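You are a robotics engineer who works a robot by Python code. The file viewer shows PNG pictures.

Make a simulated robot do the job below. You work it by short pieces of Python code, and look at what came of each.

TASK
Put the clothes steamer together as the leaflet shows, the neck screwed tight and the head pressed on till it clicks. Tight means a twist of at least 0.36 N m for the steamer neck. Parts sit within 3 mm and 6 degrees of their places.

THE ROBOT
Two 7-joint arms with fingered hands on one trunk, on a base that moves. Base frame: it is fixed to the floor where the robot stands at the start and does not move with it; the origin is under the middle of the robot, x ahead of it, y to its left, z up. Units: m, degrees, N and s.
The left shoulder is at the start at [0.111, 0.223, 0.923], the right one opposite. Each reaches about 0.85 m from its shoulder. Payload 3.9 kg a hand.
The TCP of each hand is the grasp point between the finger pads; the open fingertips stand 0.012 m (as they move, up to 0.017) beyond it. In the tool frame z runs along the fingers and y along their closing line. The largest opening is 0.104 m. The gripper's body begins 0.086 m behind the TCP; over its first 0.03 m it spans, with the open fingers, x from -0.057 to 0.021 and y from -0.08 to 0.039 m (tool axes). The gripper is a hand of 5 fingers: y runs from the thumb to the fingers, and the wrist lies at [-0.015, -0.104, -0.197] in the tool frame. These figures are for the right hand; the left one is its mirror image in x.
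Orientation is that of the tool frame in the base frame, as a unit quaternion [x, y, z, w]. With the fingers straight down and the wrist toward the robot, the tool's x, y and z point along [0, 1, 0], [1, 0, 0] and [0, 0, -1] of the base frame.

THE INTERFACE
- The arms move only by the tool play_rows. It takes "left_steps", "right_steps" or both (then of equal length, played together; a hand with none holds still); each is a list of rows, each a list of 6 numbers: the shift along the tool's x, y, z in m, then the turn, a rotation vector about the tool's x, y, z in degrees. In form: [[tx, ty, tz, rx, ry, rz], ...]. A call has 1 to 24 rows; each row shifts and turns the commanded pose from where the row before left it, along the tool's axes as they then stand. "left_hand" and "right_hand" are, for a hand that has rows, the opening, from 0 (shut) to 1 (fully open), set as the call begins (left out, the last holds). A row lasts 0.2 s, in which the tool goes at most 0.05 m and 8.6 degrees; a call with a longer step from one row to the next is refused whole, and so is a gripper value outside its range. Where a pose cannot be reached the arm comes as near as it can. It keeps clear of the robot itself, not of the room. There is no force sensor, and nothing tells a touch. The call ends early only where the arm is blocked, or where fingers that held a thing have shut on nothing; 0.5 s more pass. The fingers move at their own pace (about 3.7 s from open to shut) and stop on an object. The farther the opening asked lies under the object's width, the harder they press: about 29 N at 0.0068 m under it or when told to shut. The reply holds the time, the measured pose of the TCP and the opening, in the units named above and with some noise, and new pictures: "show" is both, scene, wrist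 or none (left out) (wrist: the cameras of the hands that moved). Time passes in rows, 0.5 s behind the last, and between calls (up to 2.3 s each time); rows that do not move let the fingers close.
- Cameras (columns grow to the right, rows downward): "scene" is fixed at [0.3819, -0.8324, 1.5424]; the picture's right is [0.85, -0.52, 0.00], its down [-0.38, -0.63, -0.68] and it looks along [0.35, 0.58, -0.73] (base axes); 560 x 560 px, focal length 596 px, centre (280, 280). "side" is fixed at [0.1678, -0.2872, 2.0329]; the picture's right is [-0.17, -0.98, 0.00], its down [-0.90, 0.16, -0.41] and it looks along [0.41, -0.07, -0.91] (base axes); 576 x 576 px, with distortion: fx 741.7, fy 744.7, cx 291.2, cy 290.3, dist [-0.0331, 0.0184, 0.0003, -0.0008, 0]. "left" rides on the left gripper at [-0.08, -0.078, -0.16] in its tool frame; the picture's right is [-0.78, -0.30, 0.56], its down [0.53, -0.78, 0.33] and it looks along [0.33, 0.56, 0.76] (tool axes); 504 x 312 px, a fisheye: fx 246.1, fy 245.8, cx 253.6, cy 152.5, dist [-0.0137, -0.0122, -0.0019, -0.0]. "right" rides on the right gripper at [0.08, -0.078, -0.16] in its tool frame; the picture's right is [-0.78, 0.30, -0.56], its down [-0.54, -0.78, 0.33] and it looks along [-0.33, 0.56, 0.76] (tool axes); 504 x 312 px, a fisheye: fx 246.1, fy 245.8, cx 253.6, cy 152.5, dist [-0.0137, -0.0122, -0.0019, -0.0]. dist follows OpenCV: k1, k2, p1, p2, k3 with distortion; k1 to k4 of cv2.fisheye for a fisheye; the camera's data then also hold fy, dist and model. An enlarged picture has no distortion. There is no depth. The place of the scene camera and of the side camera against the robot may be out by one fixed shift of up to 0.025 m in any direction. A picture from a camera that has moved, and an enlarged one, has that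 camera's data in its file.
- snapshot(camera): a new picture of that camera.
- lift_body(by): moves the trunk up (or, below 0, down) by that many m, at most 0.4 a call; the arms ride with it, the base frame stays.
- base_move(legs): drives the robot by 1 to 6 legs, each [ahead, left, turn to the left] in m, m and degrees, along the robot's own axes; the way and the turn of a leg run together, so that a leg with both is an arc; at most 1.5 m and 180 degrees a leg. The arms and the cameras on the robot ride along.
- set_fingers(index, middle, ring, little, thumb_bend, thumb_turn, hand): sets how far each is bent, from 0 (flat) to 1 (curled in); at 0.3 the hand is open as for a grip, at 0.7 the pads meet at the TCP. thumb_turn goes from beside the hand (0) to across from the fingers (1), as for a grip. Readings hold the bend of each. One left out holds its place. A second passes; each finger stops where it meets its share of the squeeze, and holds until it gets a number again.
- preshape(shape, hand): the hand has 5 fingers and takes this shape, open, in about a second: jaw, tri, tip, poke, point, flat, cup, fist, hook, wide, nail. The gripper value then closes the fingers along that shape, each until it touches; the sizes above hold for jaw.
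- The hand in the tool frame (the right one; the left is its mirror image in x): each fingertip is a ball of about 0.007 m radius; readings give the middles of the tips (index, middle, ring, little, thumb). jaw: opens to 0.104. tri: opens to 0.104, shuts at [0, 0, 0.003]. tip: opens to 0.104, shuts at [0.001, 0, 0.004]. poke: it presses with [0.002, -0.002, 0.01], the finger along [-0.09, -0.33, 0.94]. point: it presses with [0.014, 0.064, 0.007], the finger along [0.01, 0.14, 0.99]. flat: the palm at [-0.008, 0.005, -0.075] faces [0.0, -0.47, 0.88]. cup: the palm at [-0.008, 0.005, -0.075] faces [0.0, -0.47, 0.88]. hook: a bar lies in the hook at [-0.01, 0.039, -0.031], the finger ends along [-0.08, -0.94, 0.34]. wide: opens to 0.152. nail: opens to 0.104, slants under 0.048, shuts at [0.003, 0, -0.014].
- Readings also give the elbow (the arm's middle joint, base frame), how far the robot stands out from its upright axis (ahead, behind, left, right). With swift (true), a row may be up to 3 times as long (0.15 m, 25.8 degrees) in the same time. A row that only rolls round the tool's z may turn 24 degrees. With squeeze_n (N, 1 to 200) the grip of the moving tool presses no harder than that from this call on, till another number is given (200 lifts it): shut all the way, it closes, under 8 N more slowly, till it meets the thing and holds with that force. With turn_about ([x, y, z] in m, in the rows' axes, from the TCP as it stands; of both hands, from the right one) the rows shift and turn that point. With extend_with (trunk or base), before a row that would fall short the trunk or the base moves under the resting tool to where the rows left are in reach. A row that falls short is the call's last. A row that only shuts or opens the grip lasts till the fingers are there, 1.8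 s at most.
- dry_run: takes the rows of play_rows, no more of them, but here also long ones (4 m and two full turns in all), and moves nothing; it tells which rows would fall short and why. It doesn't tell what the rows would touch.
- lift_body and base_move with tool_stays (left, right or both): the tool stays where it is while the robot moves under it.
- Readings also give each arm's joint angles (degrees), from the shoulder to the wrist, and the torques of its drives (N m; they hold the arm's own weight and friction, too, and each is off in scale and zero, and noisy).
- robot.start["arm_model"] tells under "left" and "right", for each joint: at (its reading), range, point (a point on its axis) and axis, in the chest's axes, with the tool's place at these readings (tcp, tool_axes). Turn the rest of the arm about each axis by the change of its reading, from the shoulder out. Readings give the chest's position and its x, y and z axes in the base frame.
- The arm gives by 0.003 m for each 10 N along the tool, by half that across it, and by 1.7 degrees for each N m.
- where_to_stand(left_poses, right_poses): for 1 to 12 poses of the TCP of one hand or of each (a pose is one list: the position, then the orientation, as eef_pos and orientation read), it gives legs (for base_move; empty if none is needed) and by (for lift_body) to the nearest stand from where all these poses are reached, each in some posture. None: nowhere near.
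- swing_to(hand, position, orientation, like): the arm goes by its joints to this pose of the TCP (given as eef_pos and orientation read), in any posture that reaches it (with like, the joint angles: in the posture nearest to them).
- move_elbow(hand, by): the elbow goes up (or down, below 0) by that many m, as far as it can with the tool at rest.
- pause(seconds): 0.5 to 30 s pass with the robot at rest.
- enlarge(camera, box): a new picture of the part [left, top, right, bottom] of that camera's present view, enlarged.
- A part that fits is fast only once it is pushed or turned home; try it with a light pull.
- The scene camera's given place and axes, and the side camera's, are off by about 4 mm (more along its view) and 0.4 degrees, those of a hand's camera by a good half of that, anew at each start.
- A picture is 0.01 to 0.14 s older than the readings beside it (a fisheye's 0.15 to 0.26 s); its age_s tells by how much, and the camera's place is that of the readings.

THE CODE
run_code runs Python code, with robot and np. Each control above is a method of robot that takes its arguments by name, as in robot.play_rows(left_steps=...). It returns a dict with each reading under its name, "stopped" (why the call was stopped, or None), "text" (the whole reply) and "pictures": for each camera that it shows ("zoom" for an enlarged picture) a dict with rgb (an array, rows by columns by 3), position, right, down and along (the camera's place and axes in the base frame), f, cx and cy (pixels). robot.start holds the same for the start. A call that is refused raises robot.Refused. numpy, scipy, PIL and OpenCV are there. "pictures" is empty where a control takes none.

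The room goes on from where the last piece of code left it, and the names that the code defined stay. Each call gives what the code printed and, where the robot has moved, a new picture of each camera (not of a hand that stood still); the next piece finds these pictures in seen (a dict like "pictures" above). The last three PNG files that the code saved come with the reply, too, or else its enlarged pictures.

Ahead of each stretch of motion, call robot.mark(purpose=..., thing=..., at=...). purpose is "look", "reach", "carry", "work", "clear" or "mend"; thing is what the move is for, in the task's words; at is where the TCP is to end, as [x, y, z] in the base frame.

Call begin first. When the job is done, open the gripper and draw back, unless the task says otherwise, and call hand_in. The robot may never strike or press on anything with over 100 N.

Request:
begin()

```text
The code runs in /workdir/runs/start0.
time_s: 0.0
left_eef_pos: [0.5046, -0.0085, 1.0192]
left_orientation: [0.707, 0.707, 0.0, -0.001]
left_finger_gap: 0.1038
left_shape: jaw
left_bend: [0.3, 0.3, 0.3, 0.3, 0.3, 0.97]
left_fingertips: [[-0.006, 0.0576, 0.0034], [0.0112, 0.0585, 0.0043], [0.0283, 0.0598, 0.0001], [0.0432, 0.0573, -0.0195], [-0.0002, -0.0588, 0.0023]]
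left_joint angles: [135.1, 11.4, -62.1, 92.9, 77.4, -115.2, 75.6]
left_joint torques: [13.26, 0.99, 5.83, -1.92, -0.8, 0.23, 0.02]
left_elbow: [0.4019, 0.2735, 1.0662]
right_eef_pos: [0.343, -0.4518, 1.0439]
right_orientation: [0.707, 0.708, 0.0, -0.001]
right_finger_gap: 0.1037
right_shape: jaw
right_bend: [0.3, 0.3, 0.3, 0.3, 0.3, 0.97]
right_fingertips: [[0.0063, 0.0584, 0.0033], [-0.0113, 0.0587, 0.0049], [-0.0278, 0.0589, 0.0], [-0.0426, 0.0566, -0.019], [-0.0001, -0.059, 0.0023]]
right_joint angles: [66.4, 125.6, -5.7, 103.7, 125.2, -85.9, 7.8]
right_joint torques: [-0.29, 8.03, 4.82, -2.86, -0.21, 0.81, 0.0]
right_elbow: [-0.0114, -0.4925, 1.0722]
trunk travel left (down, up): [-0.07, 0.321]
robot x, y, heading: [0.004, 0.0009, -0.1]
stands out: [0.58, 0.453, 0.338, 0.563]
chest position: [0.075, -0.0008, 0.9358]
chest axes: [[0.9339, 0.0007, -0.3574], [0.0, 1.0, 0.0019], [0.3574, -0.0018, 0.9339]]
at 0 s; pictures: scene, right, left, side
```

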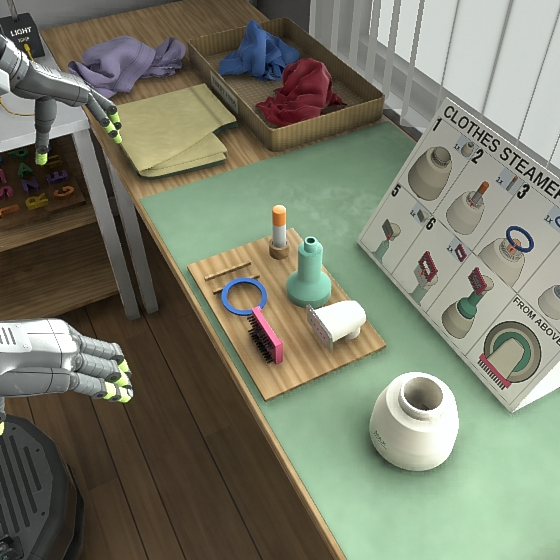

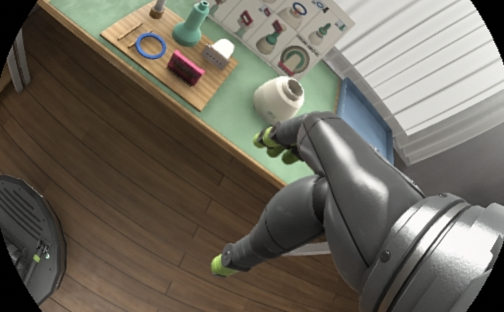

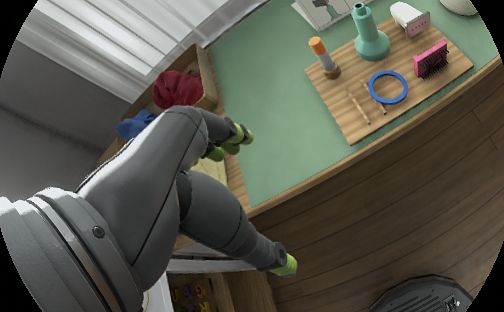

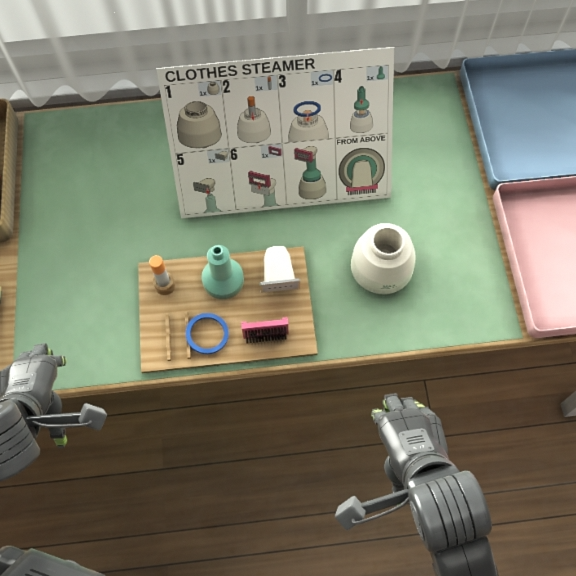

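```python
from PIL import Image
print(robot.start.keys())
print(robot.start['arm_model'])
print(robot.start['text'])
def save(p,name,scale=1):
    im=Image.fromarray(p['rgb'])
    if scale!=1: im=im.resize((int(im.width*scale),int(im.height*scale)),Image.LANCZOS)
    im.save(name)
def zoom(cam,box,name=None,scale=1):
    r=robot.enlarge(camera=cam,box=box)
    p=r['pictures']['zoom']
    if name: save(p,name,scale)
    return p
z1=zoom('side',[150,40,400,225],'a.png')
z2=zoom('side',[160,70,290,150],'b.png')
z3=zoom('side',[270,60,400,145],'c.png')
print({k:(v if k!='rgb' else v.shape) for k,v in z1.items()})
```

```text
dict_keys(['stopped', 'text', 'time_s', 'left_eef_pos', 'left_orientation', 'left_finger_gap', 'left_shape', 'left_bend', 'left_fingertips', 'left_joint angles', 'left_joint torques', 'left_elbow', 'right_eef_pos', 'right_orientation', 'right_finger_gap', 'right_shape', 'right_bend', 'right_fingertips', 'right_joint angles', 'right_joint torques', 'right_elbow', 'trunk travel left (down, up)', 'robot x, y, heading', 'stands out', 'chest position', 'chest axes', 'pictures', 'arm_model'])
{'left': {'at': [135.05, 11.41, -62.15, 92.86, 77.45, -115.24, 75.55], 'range': [[-66.0, 170.0], [-23.0, 147.0], [-147.0, 147.0], [2.0, 144.0], [-164.0, 164.0], [-115.0, 115.0], [-172.0, 172.0]], 'point': [[0.0382, 0.1553, -0.0001], [0.0383, 0.2248, -0.0002], [0.1062, 0.2443, 0.068], [0.2606, 0.2725, 0.2364], [0.2507, 0.191, 0.2914], [0.2008, 0.0111, 0.3777], [0.2474, 0.011, 0.3485]], 'axis': [[-0.0007, -1.0, 0.0018], [-0.709, 0.0017, 0.7052], [-0.6914, -0.1985, -0.6947], [0.6918, -0.4594, -0.5572], [0.2428, 0.8746, -0.4197], [-0.5135, -0.2512, -0.8205], [-0.848, 0.0021, 0.5301]], 'slides': [False, False, False, False, False, False, False], 'tcp': [0.3689, -0.0044, 0.231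], 'tool_axes': [[0.0009, 1.0, -0.0026], [0.9336, 0.0001, 0.3582], [0.3582, -0.0027, -0.9336]]}, 'right': {'at': [66.44, 125.62, -5.73, 103.74, 125.25, -85.94, 7.83], 'range': [[-66.0, 170.0], [-23.0, 147.0], [-147.0, 147.0], [2.0, 144.0], [-164.0, 164.0], [-115.0, 115.0], [-172.0, 172.0]], 'point': [[0.038, -0.1518, 0.0004], [0.038, -0.2213, 0.0006], [-0.0146, -0.3011, 0.0235], [-0.1278, -0.4885, 0.0946], [-0.0795, -0.4912, 0.1807], [0.0406, -0.4629, 0.3452], [0.0873, -0.463, 0.316]], 'axis': [[-0.0007, -1.0, 0.0018], [-0.398, -0.0013, -0.9174], [-0.5349, -0.8121, 0.2332], [-0.7019, 0.5807, 0.4125], [0.584, 0.1376, 0.8], [0.072, -0.9904, 0.1178], [0.8479, -0.0014, -0.5302]], 'slides': [False, False, False, False, False, False, False], 'tcp': [0.2088, -0.4483, 0.1984], 'tool_axes': [[0.0002, 1.0, -0.0023], [0.9337, 0.0007, 0.3581], [0.3581, -0.0022, -0.9337]]}}
time_s: 0.0
left_eef_pos: [0.5046, -0.0085, 1.0192]
left_orientation: [0.707, 0.707, 0.0, -0.001]
left_finger_gap: 0.1038
left_shape: jaw
left_bend: [0.3, 0.3, 0.3, 0.3, 0.3, 0.97]
left_fingertips: [[-0.006, 0.0576, 0.0034], [0.0112, 0.0585, 0.0043], [0.0283, 0.0598, 0.0001], [0.0432, 0.0573, -0.0195], [-0.0002, -0.0588, 0.0023]]
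left_joint angles: [135.1, 11.4, -62.1, 92.9, 77.4, -115.2, 75.6]
left_joint torques: [13.26, 0.99, 5.83, -1.92, -0.8, 0.23, 0.02]
left_elbow: [0.4019, 0.2735, 1.0662]
right_eef_pos: [0.343, -0.4518, 1.0439]
right_orientation: [0.707, 0.708, 0.0, -0.001]
right_finger_gap: 0.1037
right_shape: jaw
right_bend: [0.3, 0.3, 0.3, 0.3, 0.3, 0.97]
right_fingertips: [[0.0063, 0.0584, 0.0033], [-0.0113, 0.0587, 0.0049], [-0.0278, 0.0589, 0.0], [-0.0426, 0.0566, -0.019], [-0.0001, -0.059, 0.0023]]
right_joint angles: [66.4, 125.6, -5.7, 103.7, 125.2, -85.9, 7.8]
right_joint torques: [-0.29, 8.03, 4.82, -2.86, -0.21, 0.81, 0.0]
right_elbow: [-0.0114, -0.4925, 1.0722]
trunk travel left (down, up): [-0.07, 0.321]
robot x, y, heading: [0.004, 0.0009, -0.1]
stands out: [0.58, 0.453, 0.338, 0.563]
chest position: [0.075, -0.0008, 0.9358]
chest axes: [[0.9339, 0.0007, -0.3574], [0.0, 1.0, 0.0019], [0.3574, -0.0018, 0.9339]]
{'position': array([ 0.1678, -0.2872,  2.0329]), 'right': array([-0.1741, -0.9847,  0.    ]), 'down': array([-0.8969,  0.1586, -0.4129]), 'along': array([ 0.4066, -0.0719, -0.9108]), 'f': 1701.4, 'cx': 325.0, 'cy': 649.7, 'age_s': 0.104, 'rgb': (576, 576, 3)}
at 0 s; pictures: a.png, b.png, c.png
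```

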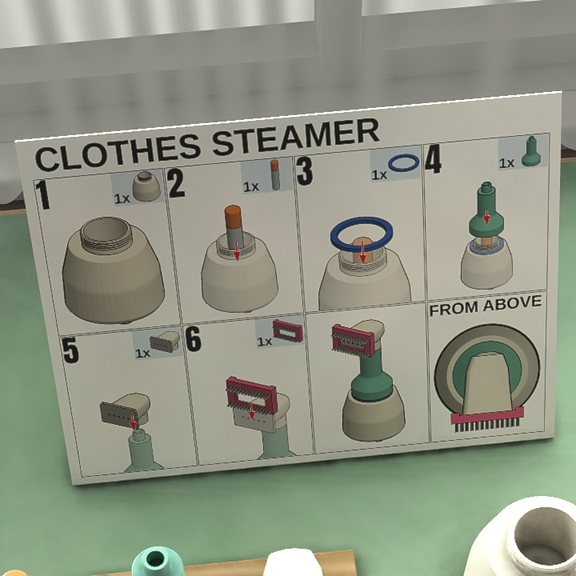

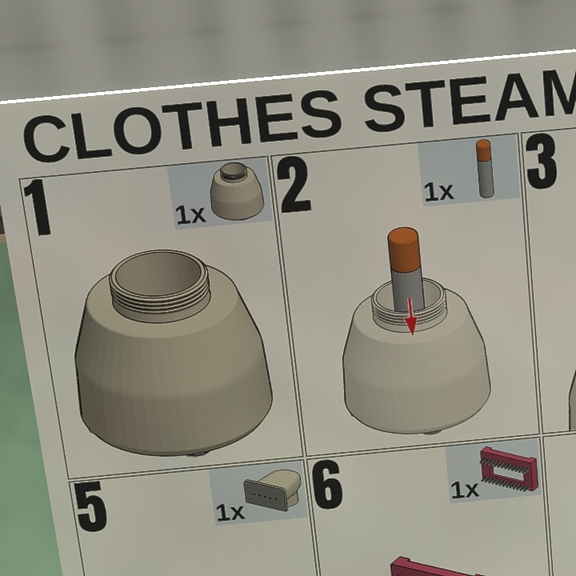

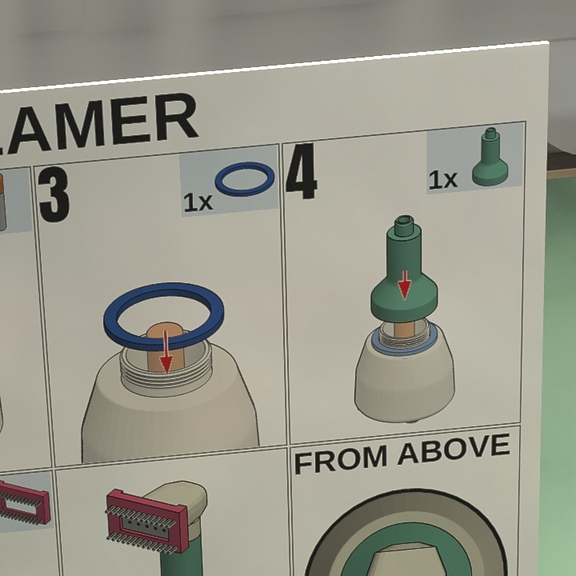

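```python
z1=zoom('side',[172,140,292,220],'a.png',1.5)
z2=zoom('side',[285,125,395,215],'b.png',1.5)
z3=zoom('scene',[350,160,560,400],'c.png',1.5)
```

```text
at 0 s; pictures: a.png, b.png, c.png
```

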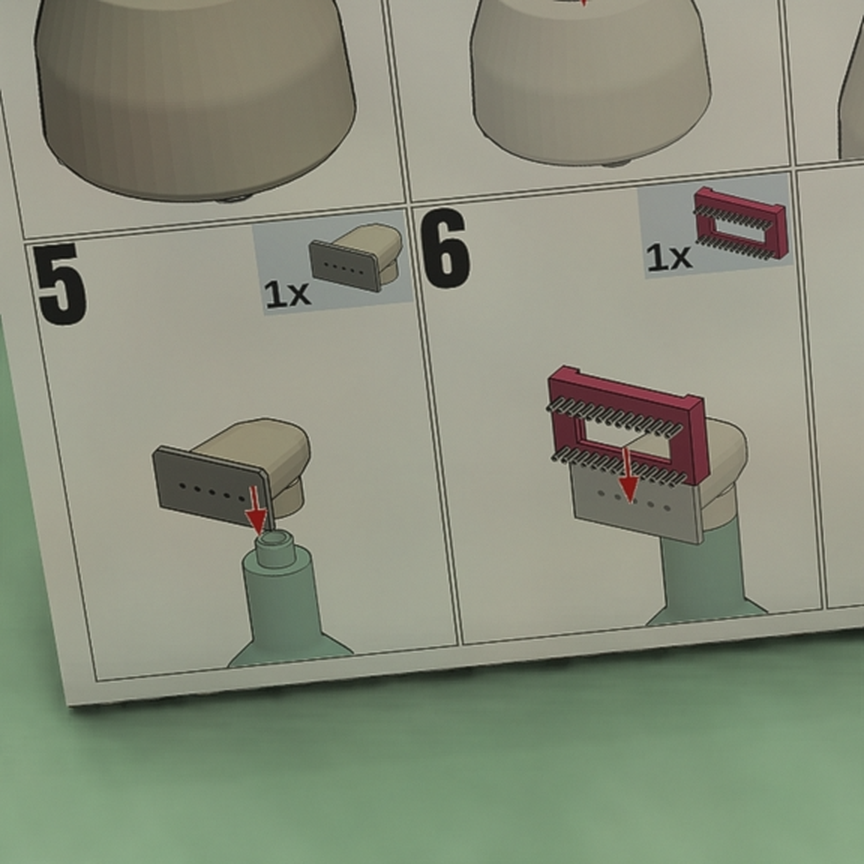

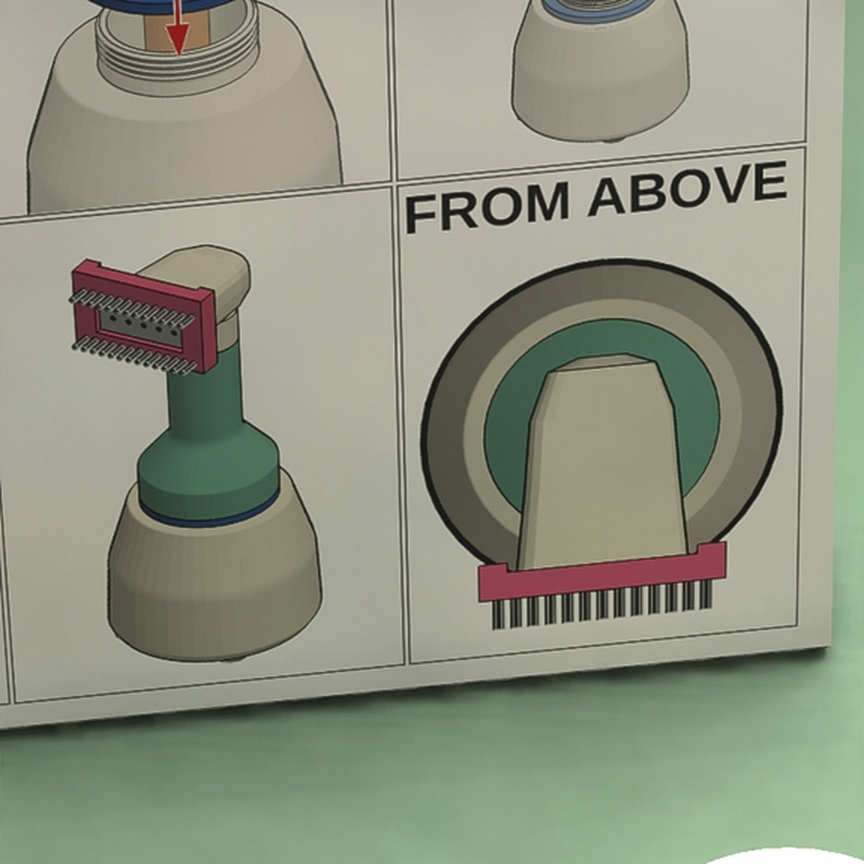

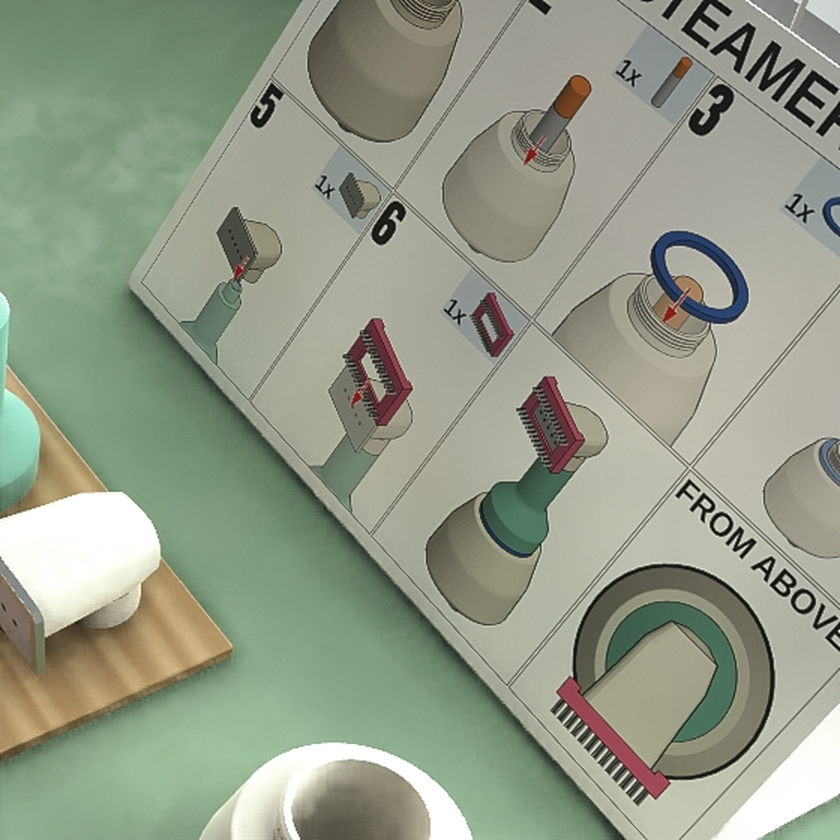

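```python
z1=zoom('side',[130,215,320,405],'a.png',1.7)
z2=zoom('scene',[180,190,390,400],'b.png',1.7)
z3=zoom('scene',[355,360,475,480],'c.png',1.5)
```

```text
at 0 s; pictures: a.png, b.png, c.png
```

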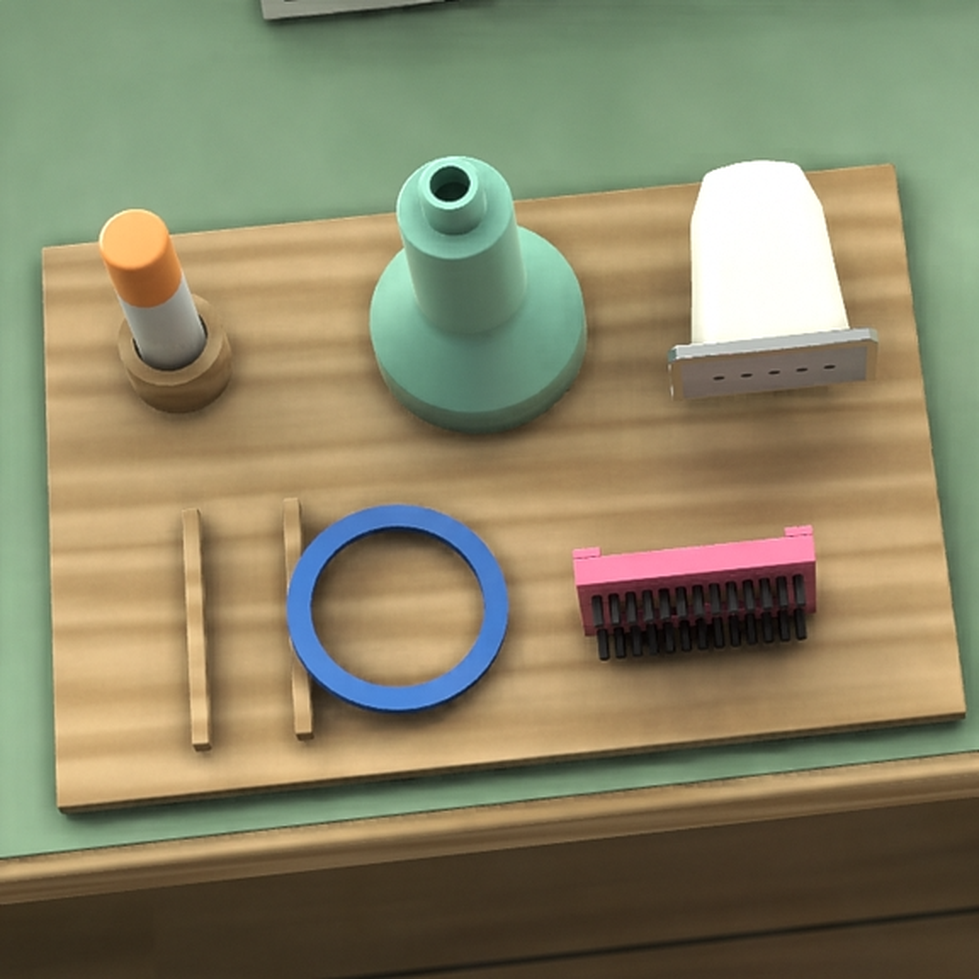

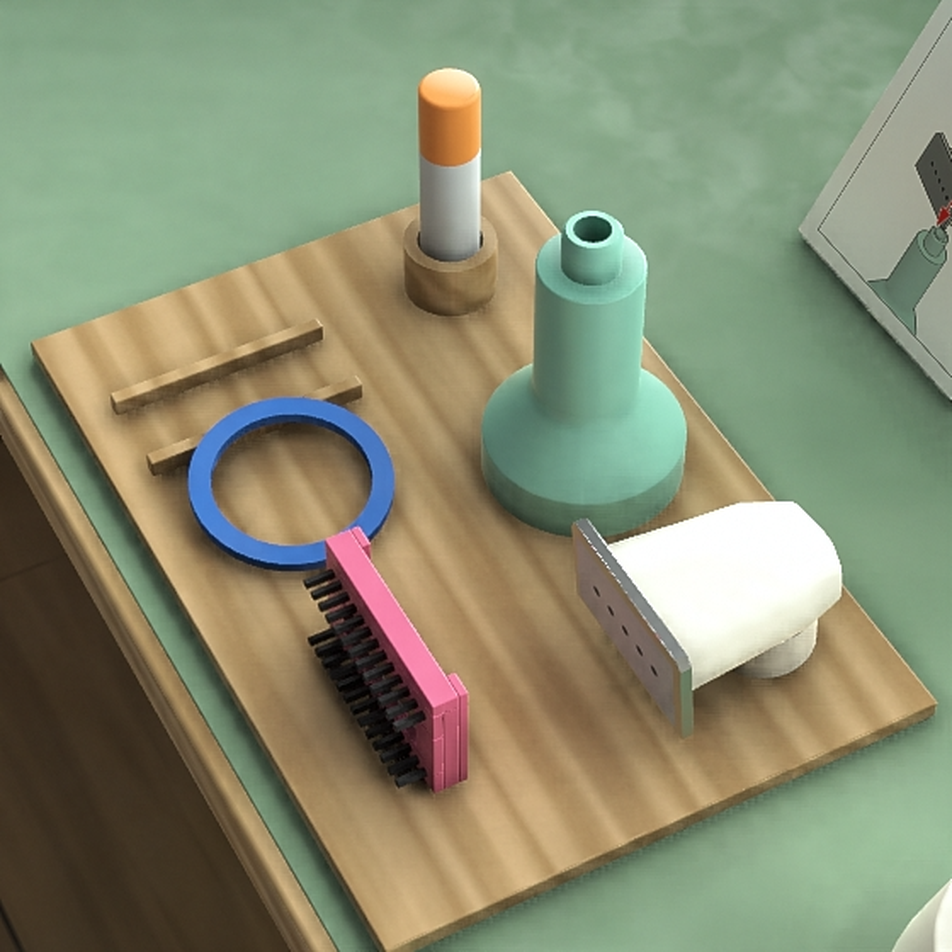

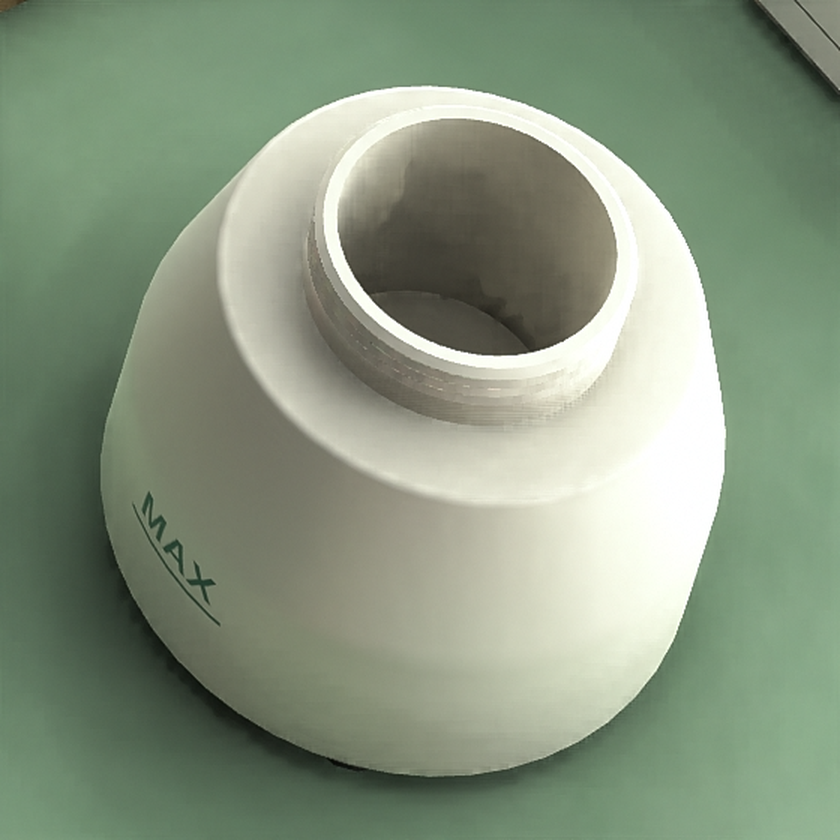

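```python
Z={}
Z['side_tank']=zoom('side',[336,210,432,306],'a.png',1.7)
Z['side_ring']=zoom('side',[150,285,246,381],'b.png',1.7)
Z['scene_ring']=zoom('scene',[195,245,288,338],'c.png',1.7)
```

```text
at 0 s; pictures: a.png, b.png, c.png
```

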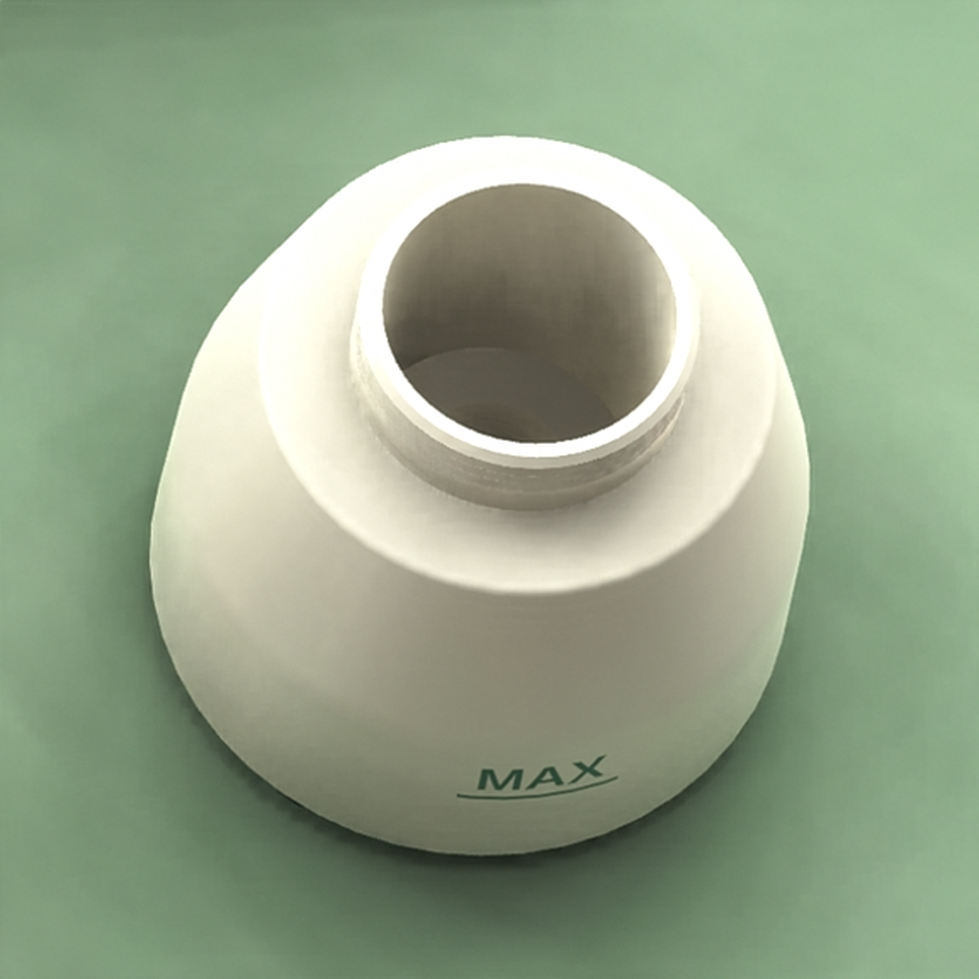

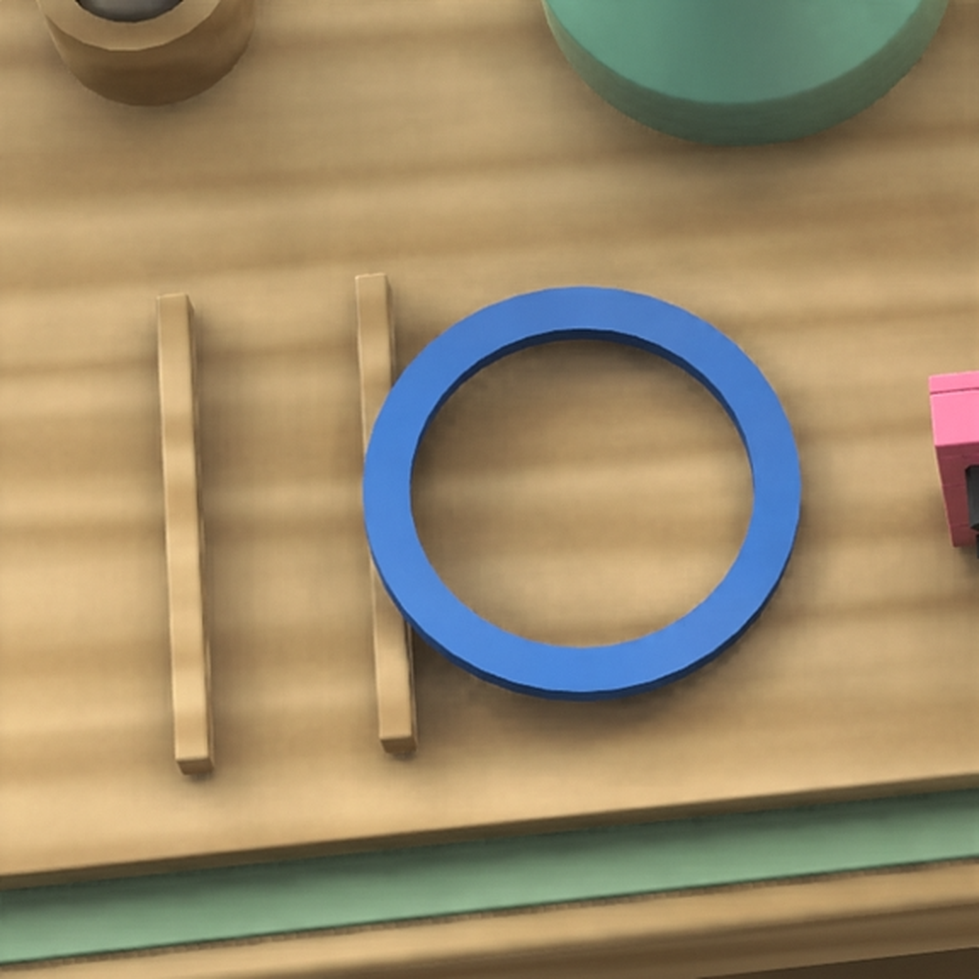

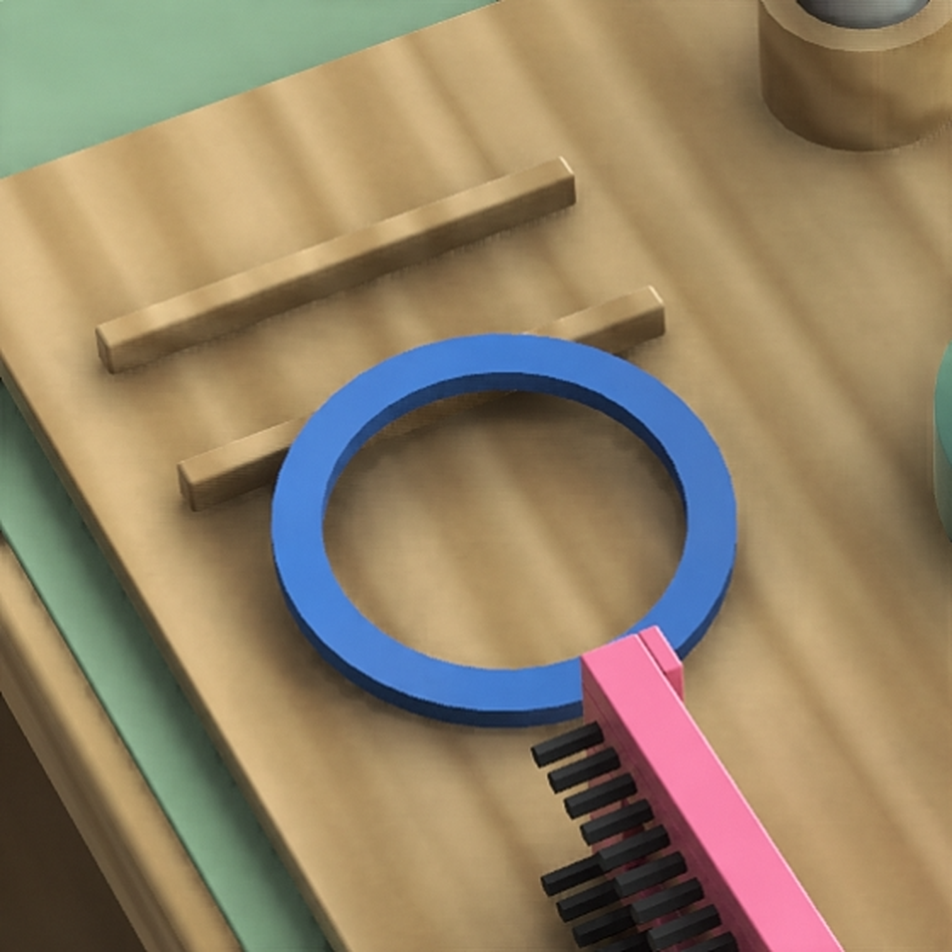

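```python
Z['side_head']=zoom('side',[222,240,330,348],'a.png',1.7)
Z['scene_brush']=zoom('scene',[222,285,315,378],'b.png',1.7)
Z['scene_head']=zoom('scene',[290,275,383,368],'c.png',1.7)
```

```text
at 0 s; pictures: a.png, b.png, c.png
```

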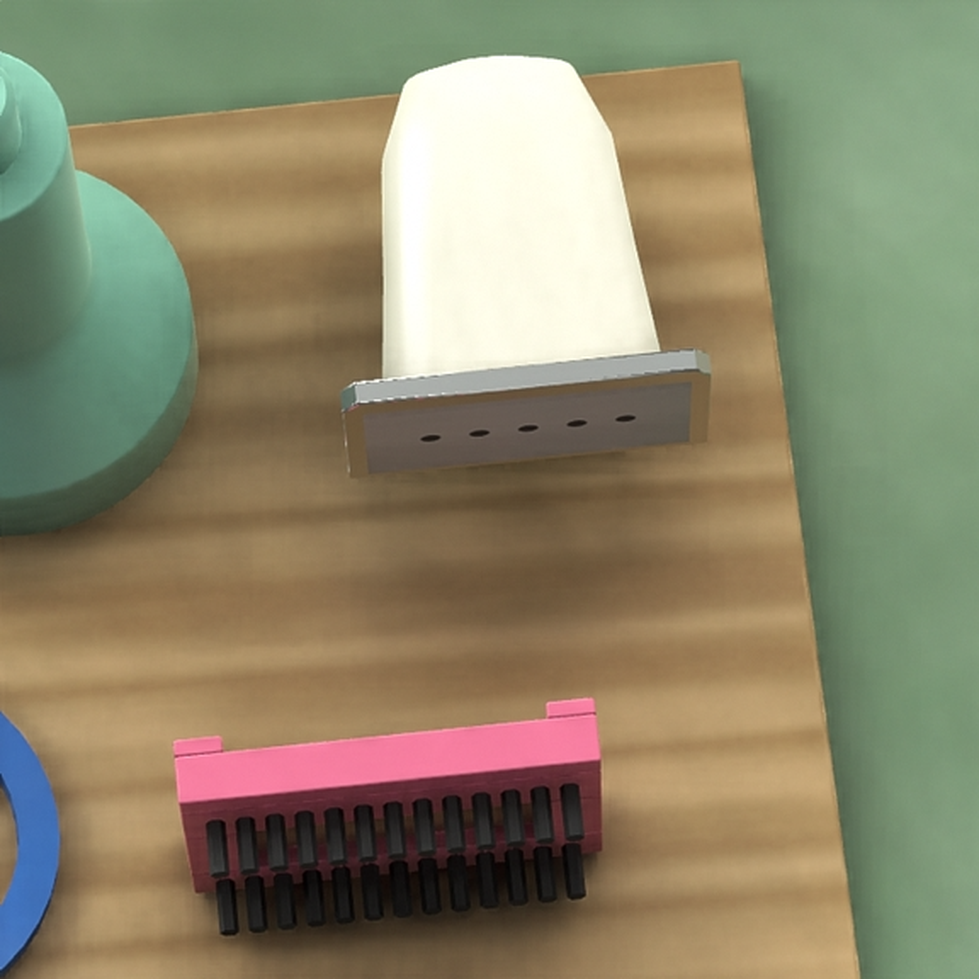

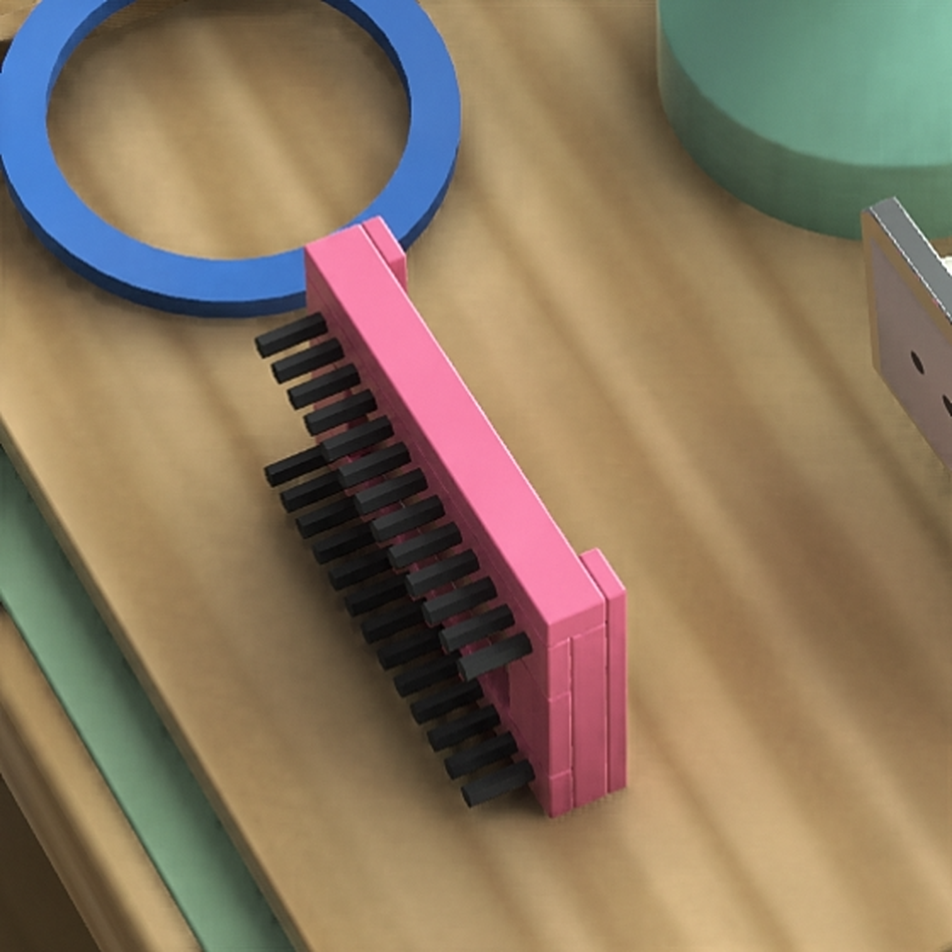

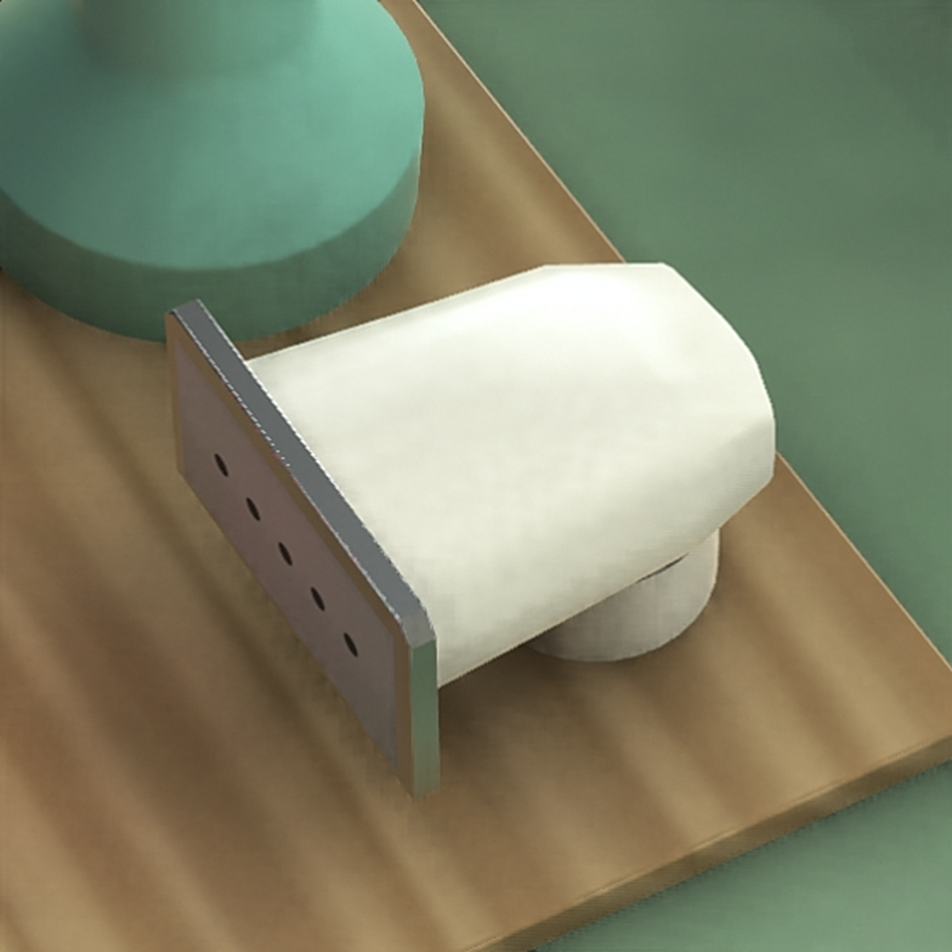

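```python
Z['left_a']=zoom('left',[300,0,480,150],'a.png',2)
Z['right_a']=zoom('right',[95,0,245,115],'b.png',2)
Z['right_b']=zoom('right',[240,60,320,140],'c.png',2)
for k in ['left_a','right_a']:
    print({kk:(v if kk!='rgb' else v.shape) for kk,v in Z[k].items()})
for k,p in robot.start['pictures'].items():
    print(k,{kk:(v if kk!='rgb' else v.shape) for kk,v in p.items()})
```

```text
{'position': array([ 0.4269, -0.0892,  1.1774]), 'right': array([-0.2962, -0.7755, -0.5575]), 'down': array([-0.7773,  0.5349, -0.3311]), 'along': array([ 0.555 ,  0.3353, -0.7613]), 'f': 236.2, 'cx': -2.6, 'cy': 506.3, 'age_s': 0.171, 'rgb': (504, 504, 3)}
{'position': array([ 0.2627, -0.3739,  1.2035]), 'right': array([ 0.2962, -0.7772,  0.5551]), 'down': array([-0.7769, -0.5342, -0.3332]), 'along': array([ 0.5556, -0.3327, -0.7621]), 'f': 560.7, 'cx': 523.4, 'cy': 547.1, 'age_s': 0.215, 'rgb': (504, 504, 3)}
scene {'position': array([ 0.3819, -0.8324,  1.5424]), 'right': array([ 0.855 , -0.5187,  0.    ]), 'down': array([-0.3801, -0.6265, -0.6805]), 'along': array([ 0.3529,  0.5818, -0.7328]), 'f': 596.1, 'cx': 280.0, 'cy': 280.0, 'age_s': 0.11, 'rgb': (560, 560, 3)}
right {'position': array([ 0.2627, -0.3739,  1.2035]), 'right': array([ 0.2962, -0.7772,  0.5551]), 'down': array([-0.7769, -0.5342, -0.3332]), 'along': array([ 0.5556, -0.3327, -0.7621]), 'f': 246.1, 'cx': 253.6, 'cy': 152.5, 'fy': 245.8, 'dist': array([-0.0137, -0.0122, -0.0019, -0.    ]), 'model': 'fisheye', 'age_s': 0.215, 'rgb': (312, 504, 3)}
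left {'position': array([ 0.4269, -0.0892,  1.1774]), 'right': array([-0.2962, -0.7755, -0.5575]), 'down': array([-0.7773,  0.5349, -0.3311]), 'along': array([ 0.555 ,  0.3353, -0.7613]), 'f': 246.1, 'cx': 253.6, 'cy': 152.5, 'fy': 245.8, 'dist': array([-0.0137, -0.0122, -0.0019, -0.    ]), 'model': 'fisheye', 'age_s': 0.171, 'rgb': (312, 504, 3)}
side {'position': array([ 0.1678, -0.2872,  2.0329]), 'right': array([-0.1741, -0.9847,  0.    ]), 'down': array([-0.8969,  0.1586, -0.4129]), 'along': array([ 0.4066, -0.0719, -0.9108]), 'f': 741.7, 'cx': 291.2, 'cy': 290.3, 'fy': 744.7, 'dist': array([-0.0331,  0.0184,  0.0003, -0.0008,  0.    ]), 'model': 'radial', 'age_s': 0.104, 'rgb': (576, 576, 3)}
at 0 s; pictures: a.png, b.png, c.png
```

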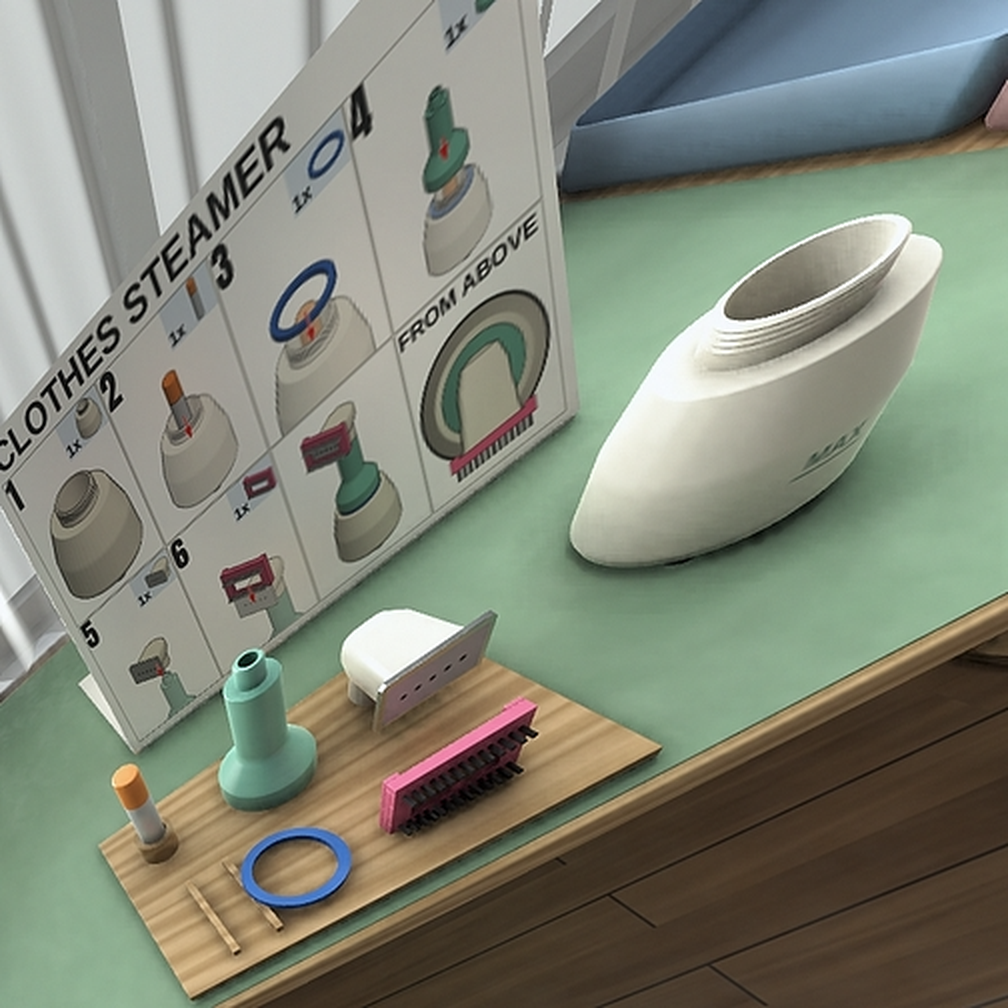

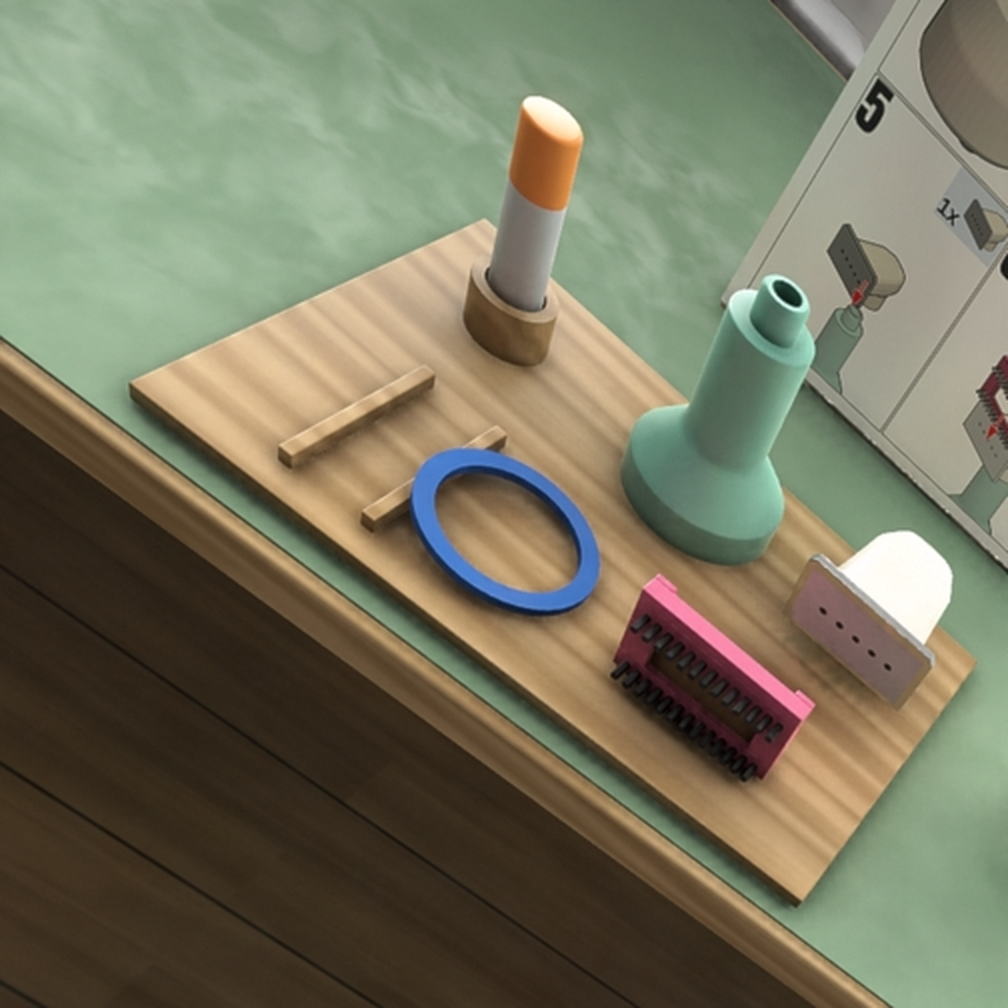

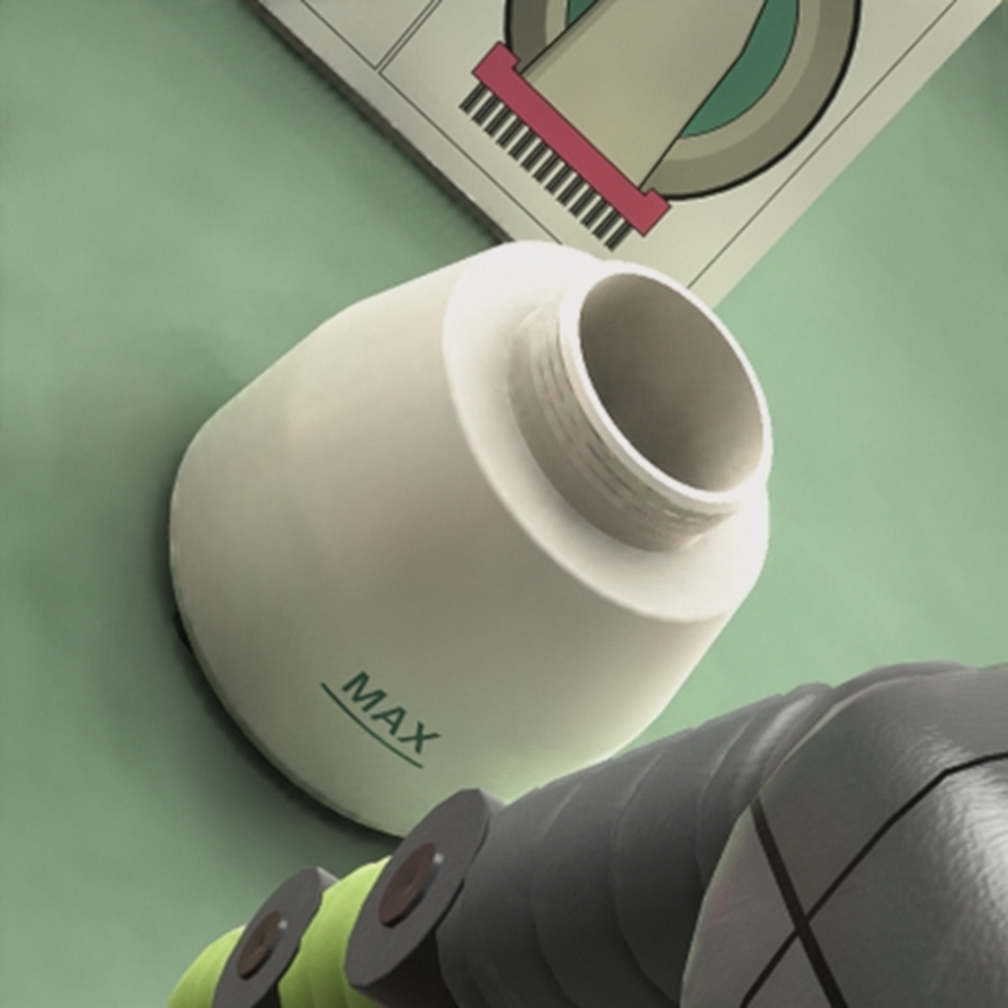

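```python
Z['left_b']=zoom('left',[300,30,390,150],'a.png',2)
Z['left_c']=zoom('left',[345,0,435,70],'b.png',2)
Z['left_d']=zoom('left',[400,15,480,95],'c.png',2)
for k in ['left_b','left_c','left_d']:
    print({kk:(v if kk!='rgb' else v.shape) for kk,v in Z[k].items()})
```

```text
{'position': array([ 0.4269, -0.0892,  1.1774]), 'right': array([-0.2962, -0.7755, -0.5575]), 'down': array([-0.7773,  0.5349, -0.3311]), 'along': array([ 0.555 ,  0.3353, -0.7613]), 'f': 815.3, 'cx': -111.0, 'cy': 512.3, 'age_s': 0.171, 'rgb': (504, 504, 3)}
{'position': array([ 0.4269, -0.0892,  1.1774]), 'right': array([-0.2962, -0.7755, -0.5575]), 'down': array([-0.7773,  0.5349, -0.3311]), 'along': array([ 0.555 ,  0.3353, -0.7613]), 'f': 664.7, 'cx': -271.5, 'cy': 700.5, 'age_s': 0.171, 'rgb': (504, 504, 3)}
{'position': array([ 0.4269, -0.0892,  1.1774]), 'right': array([-0.2962, -0.7755, -0.5575]), 'down': array([-0.7773,  0.5349, -0.3311]), 'along': array([ 0.555 ,  0.3353, -0.7613]), 'f': 269.6, 'cx': -74.4, 'cy': 578.0, 'age_s': 0.171, 'rgb': (504, 504, 3)}
at 0 s; pictures: a.png, b.png, c.png
```

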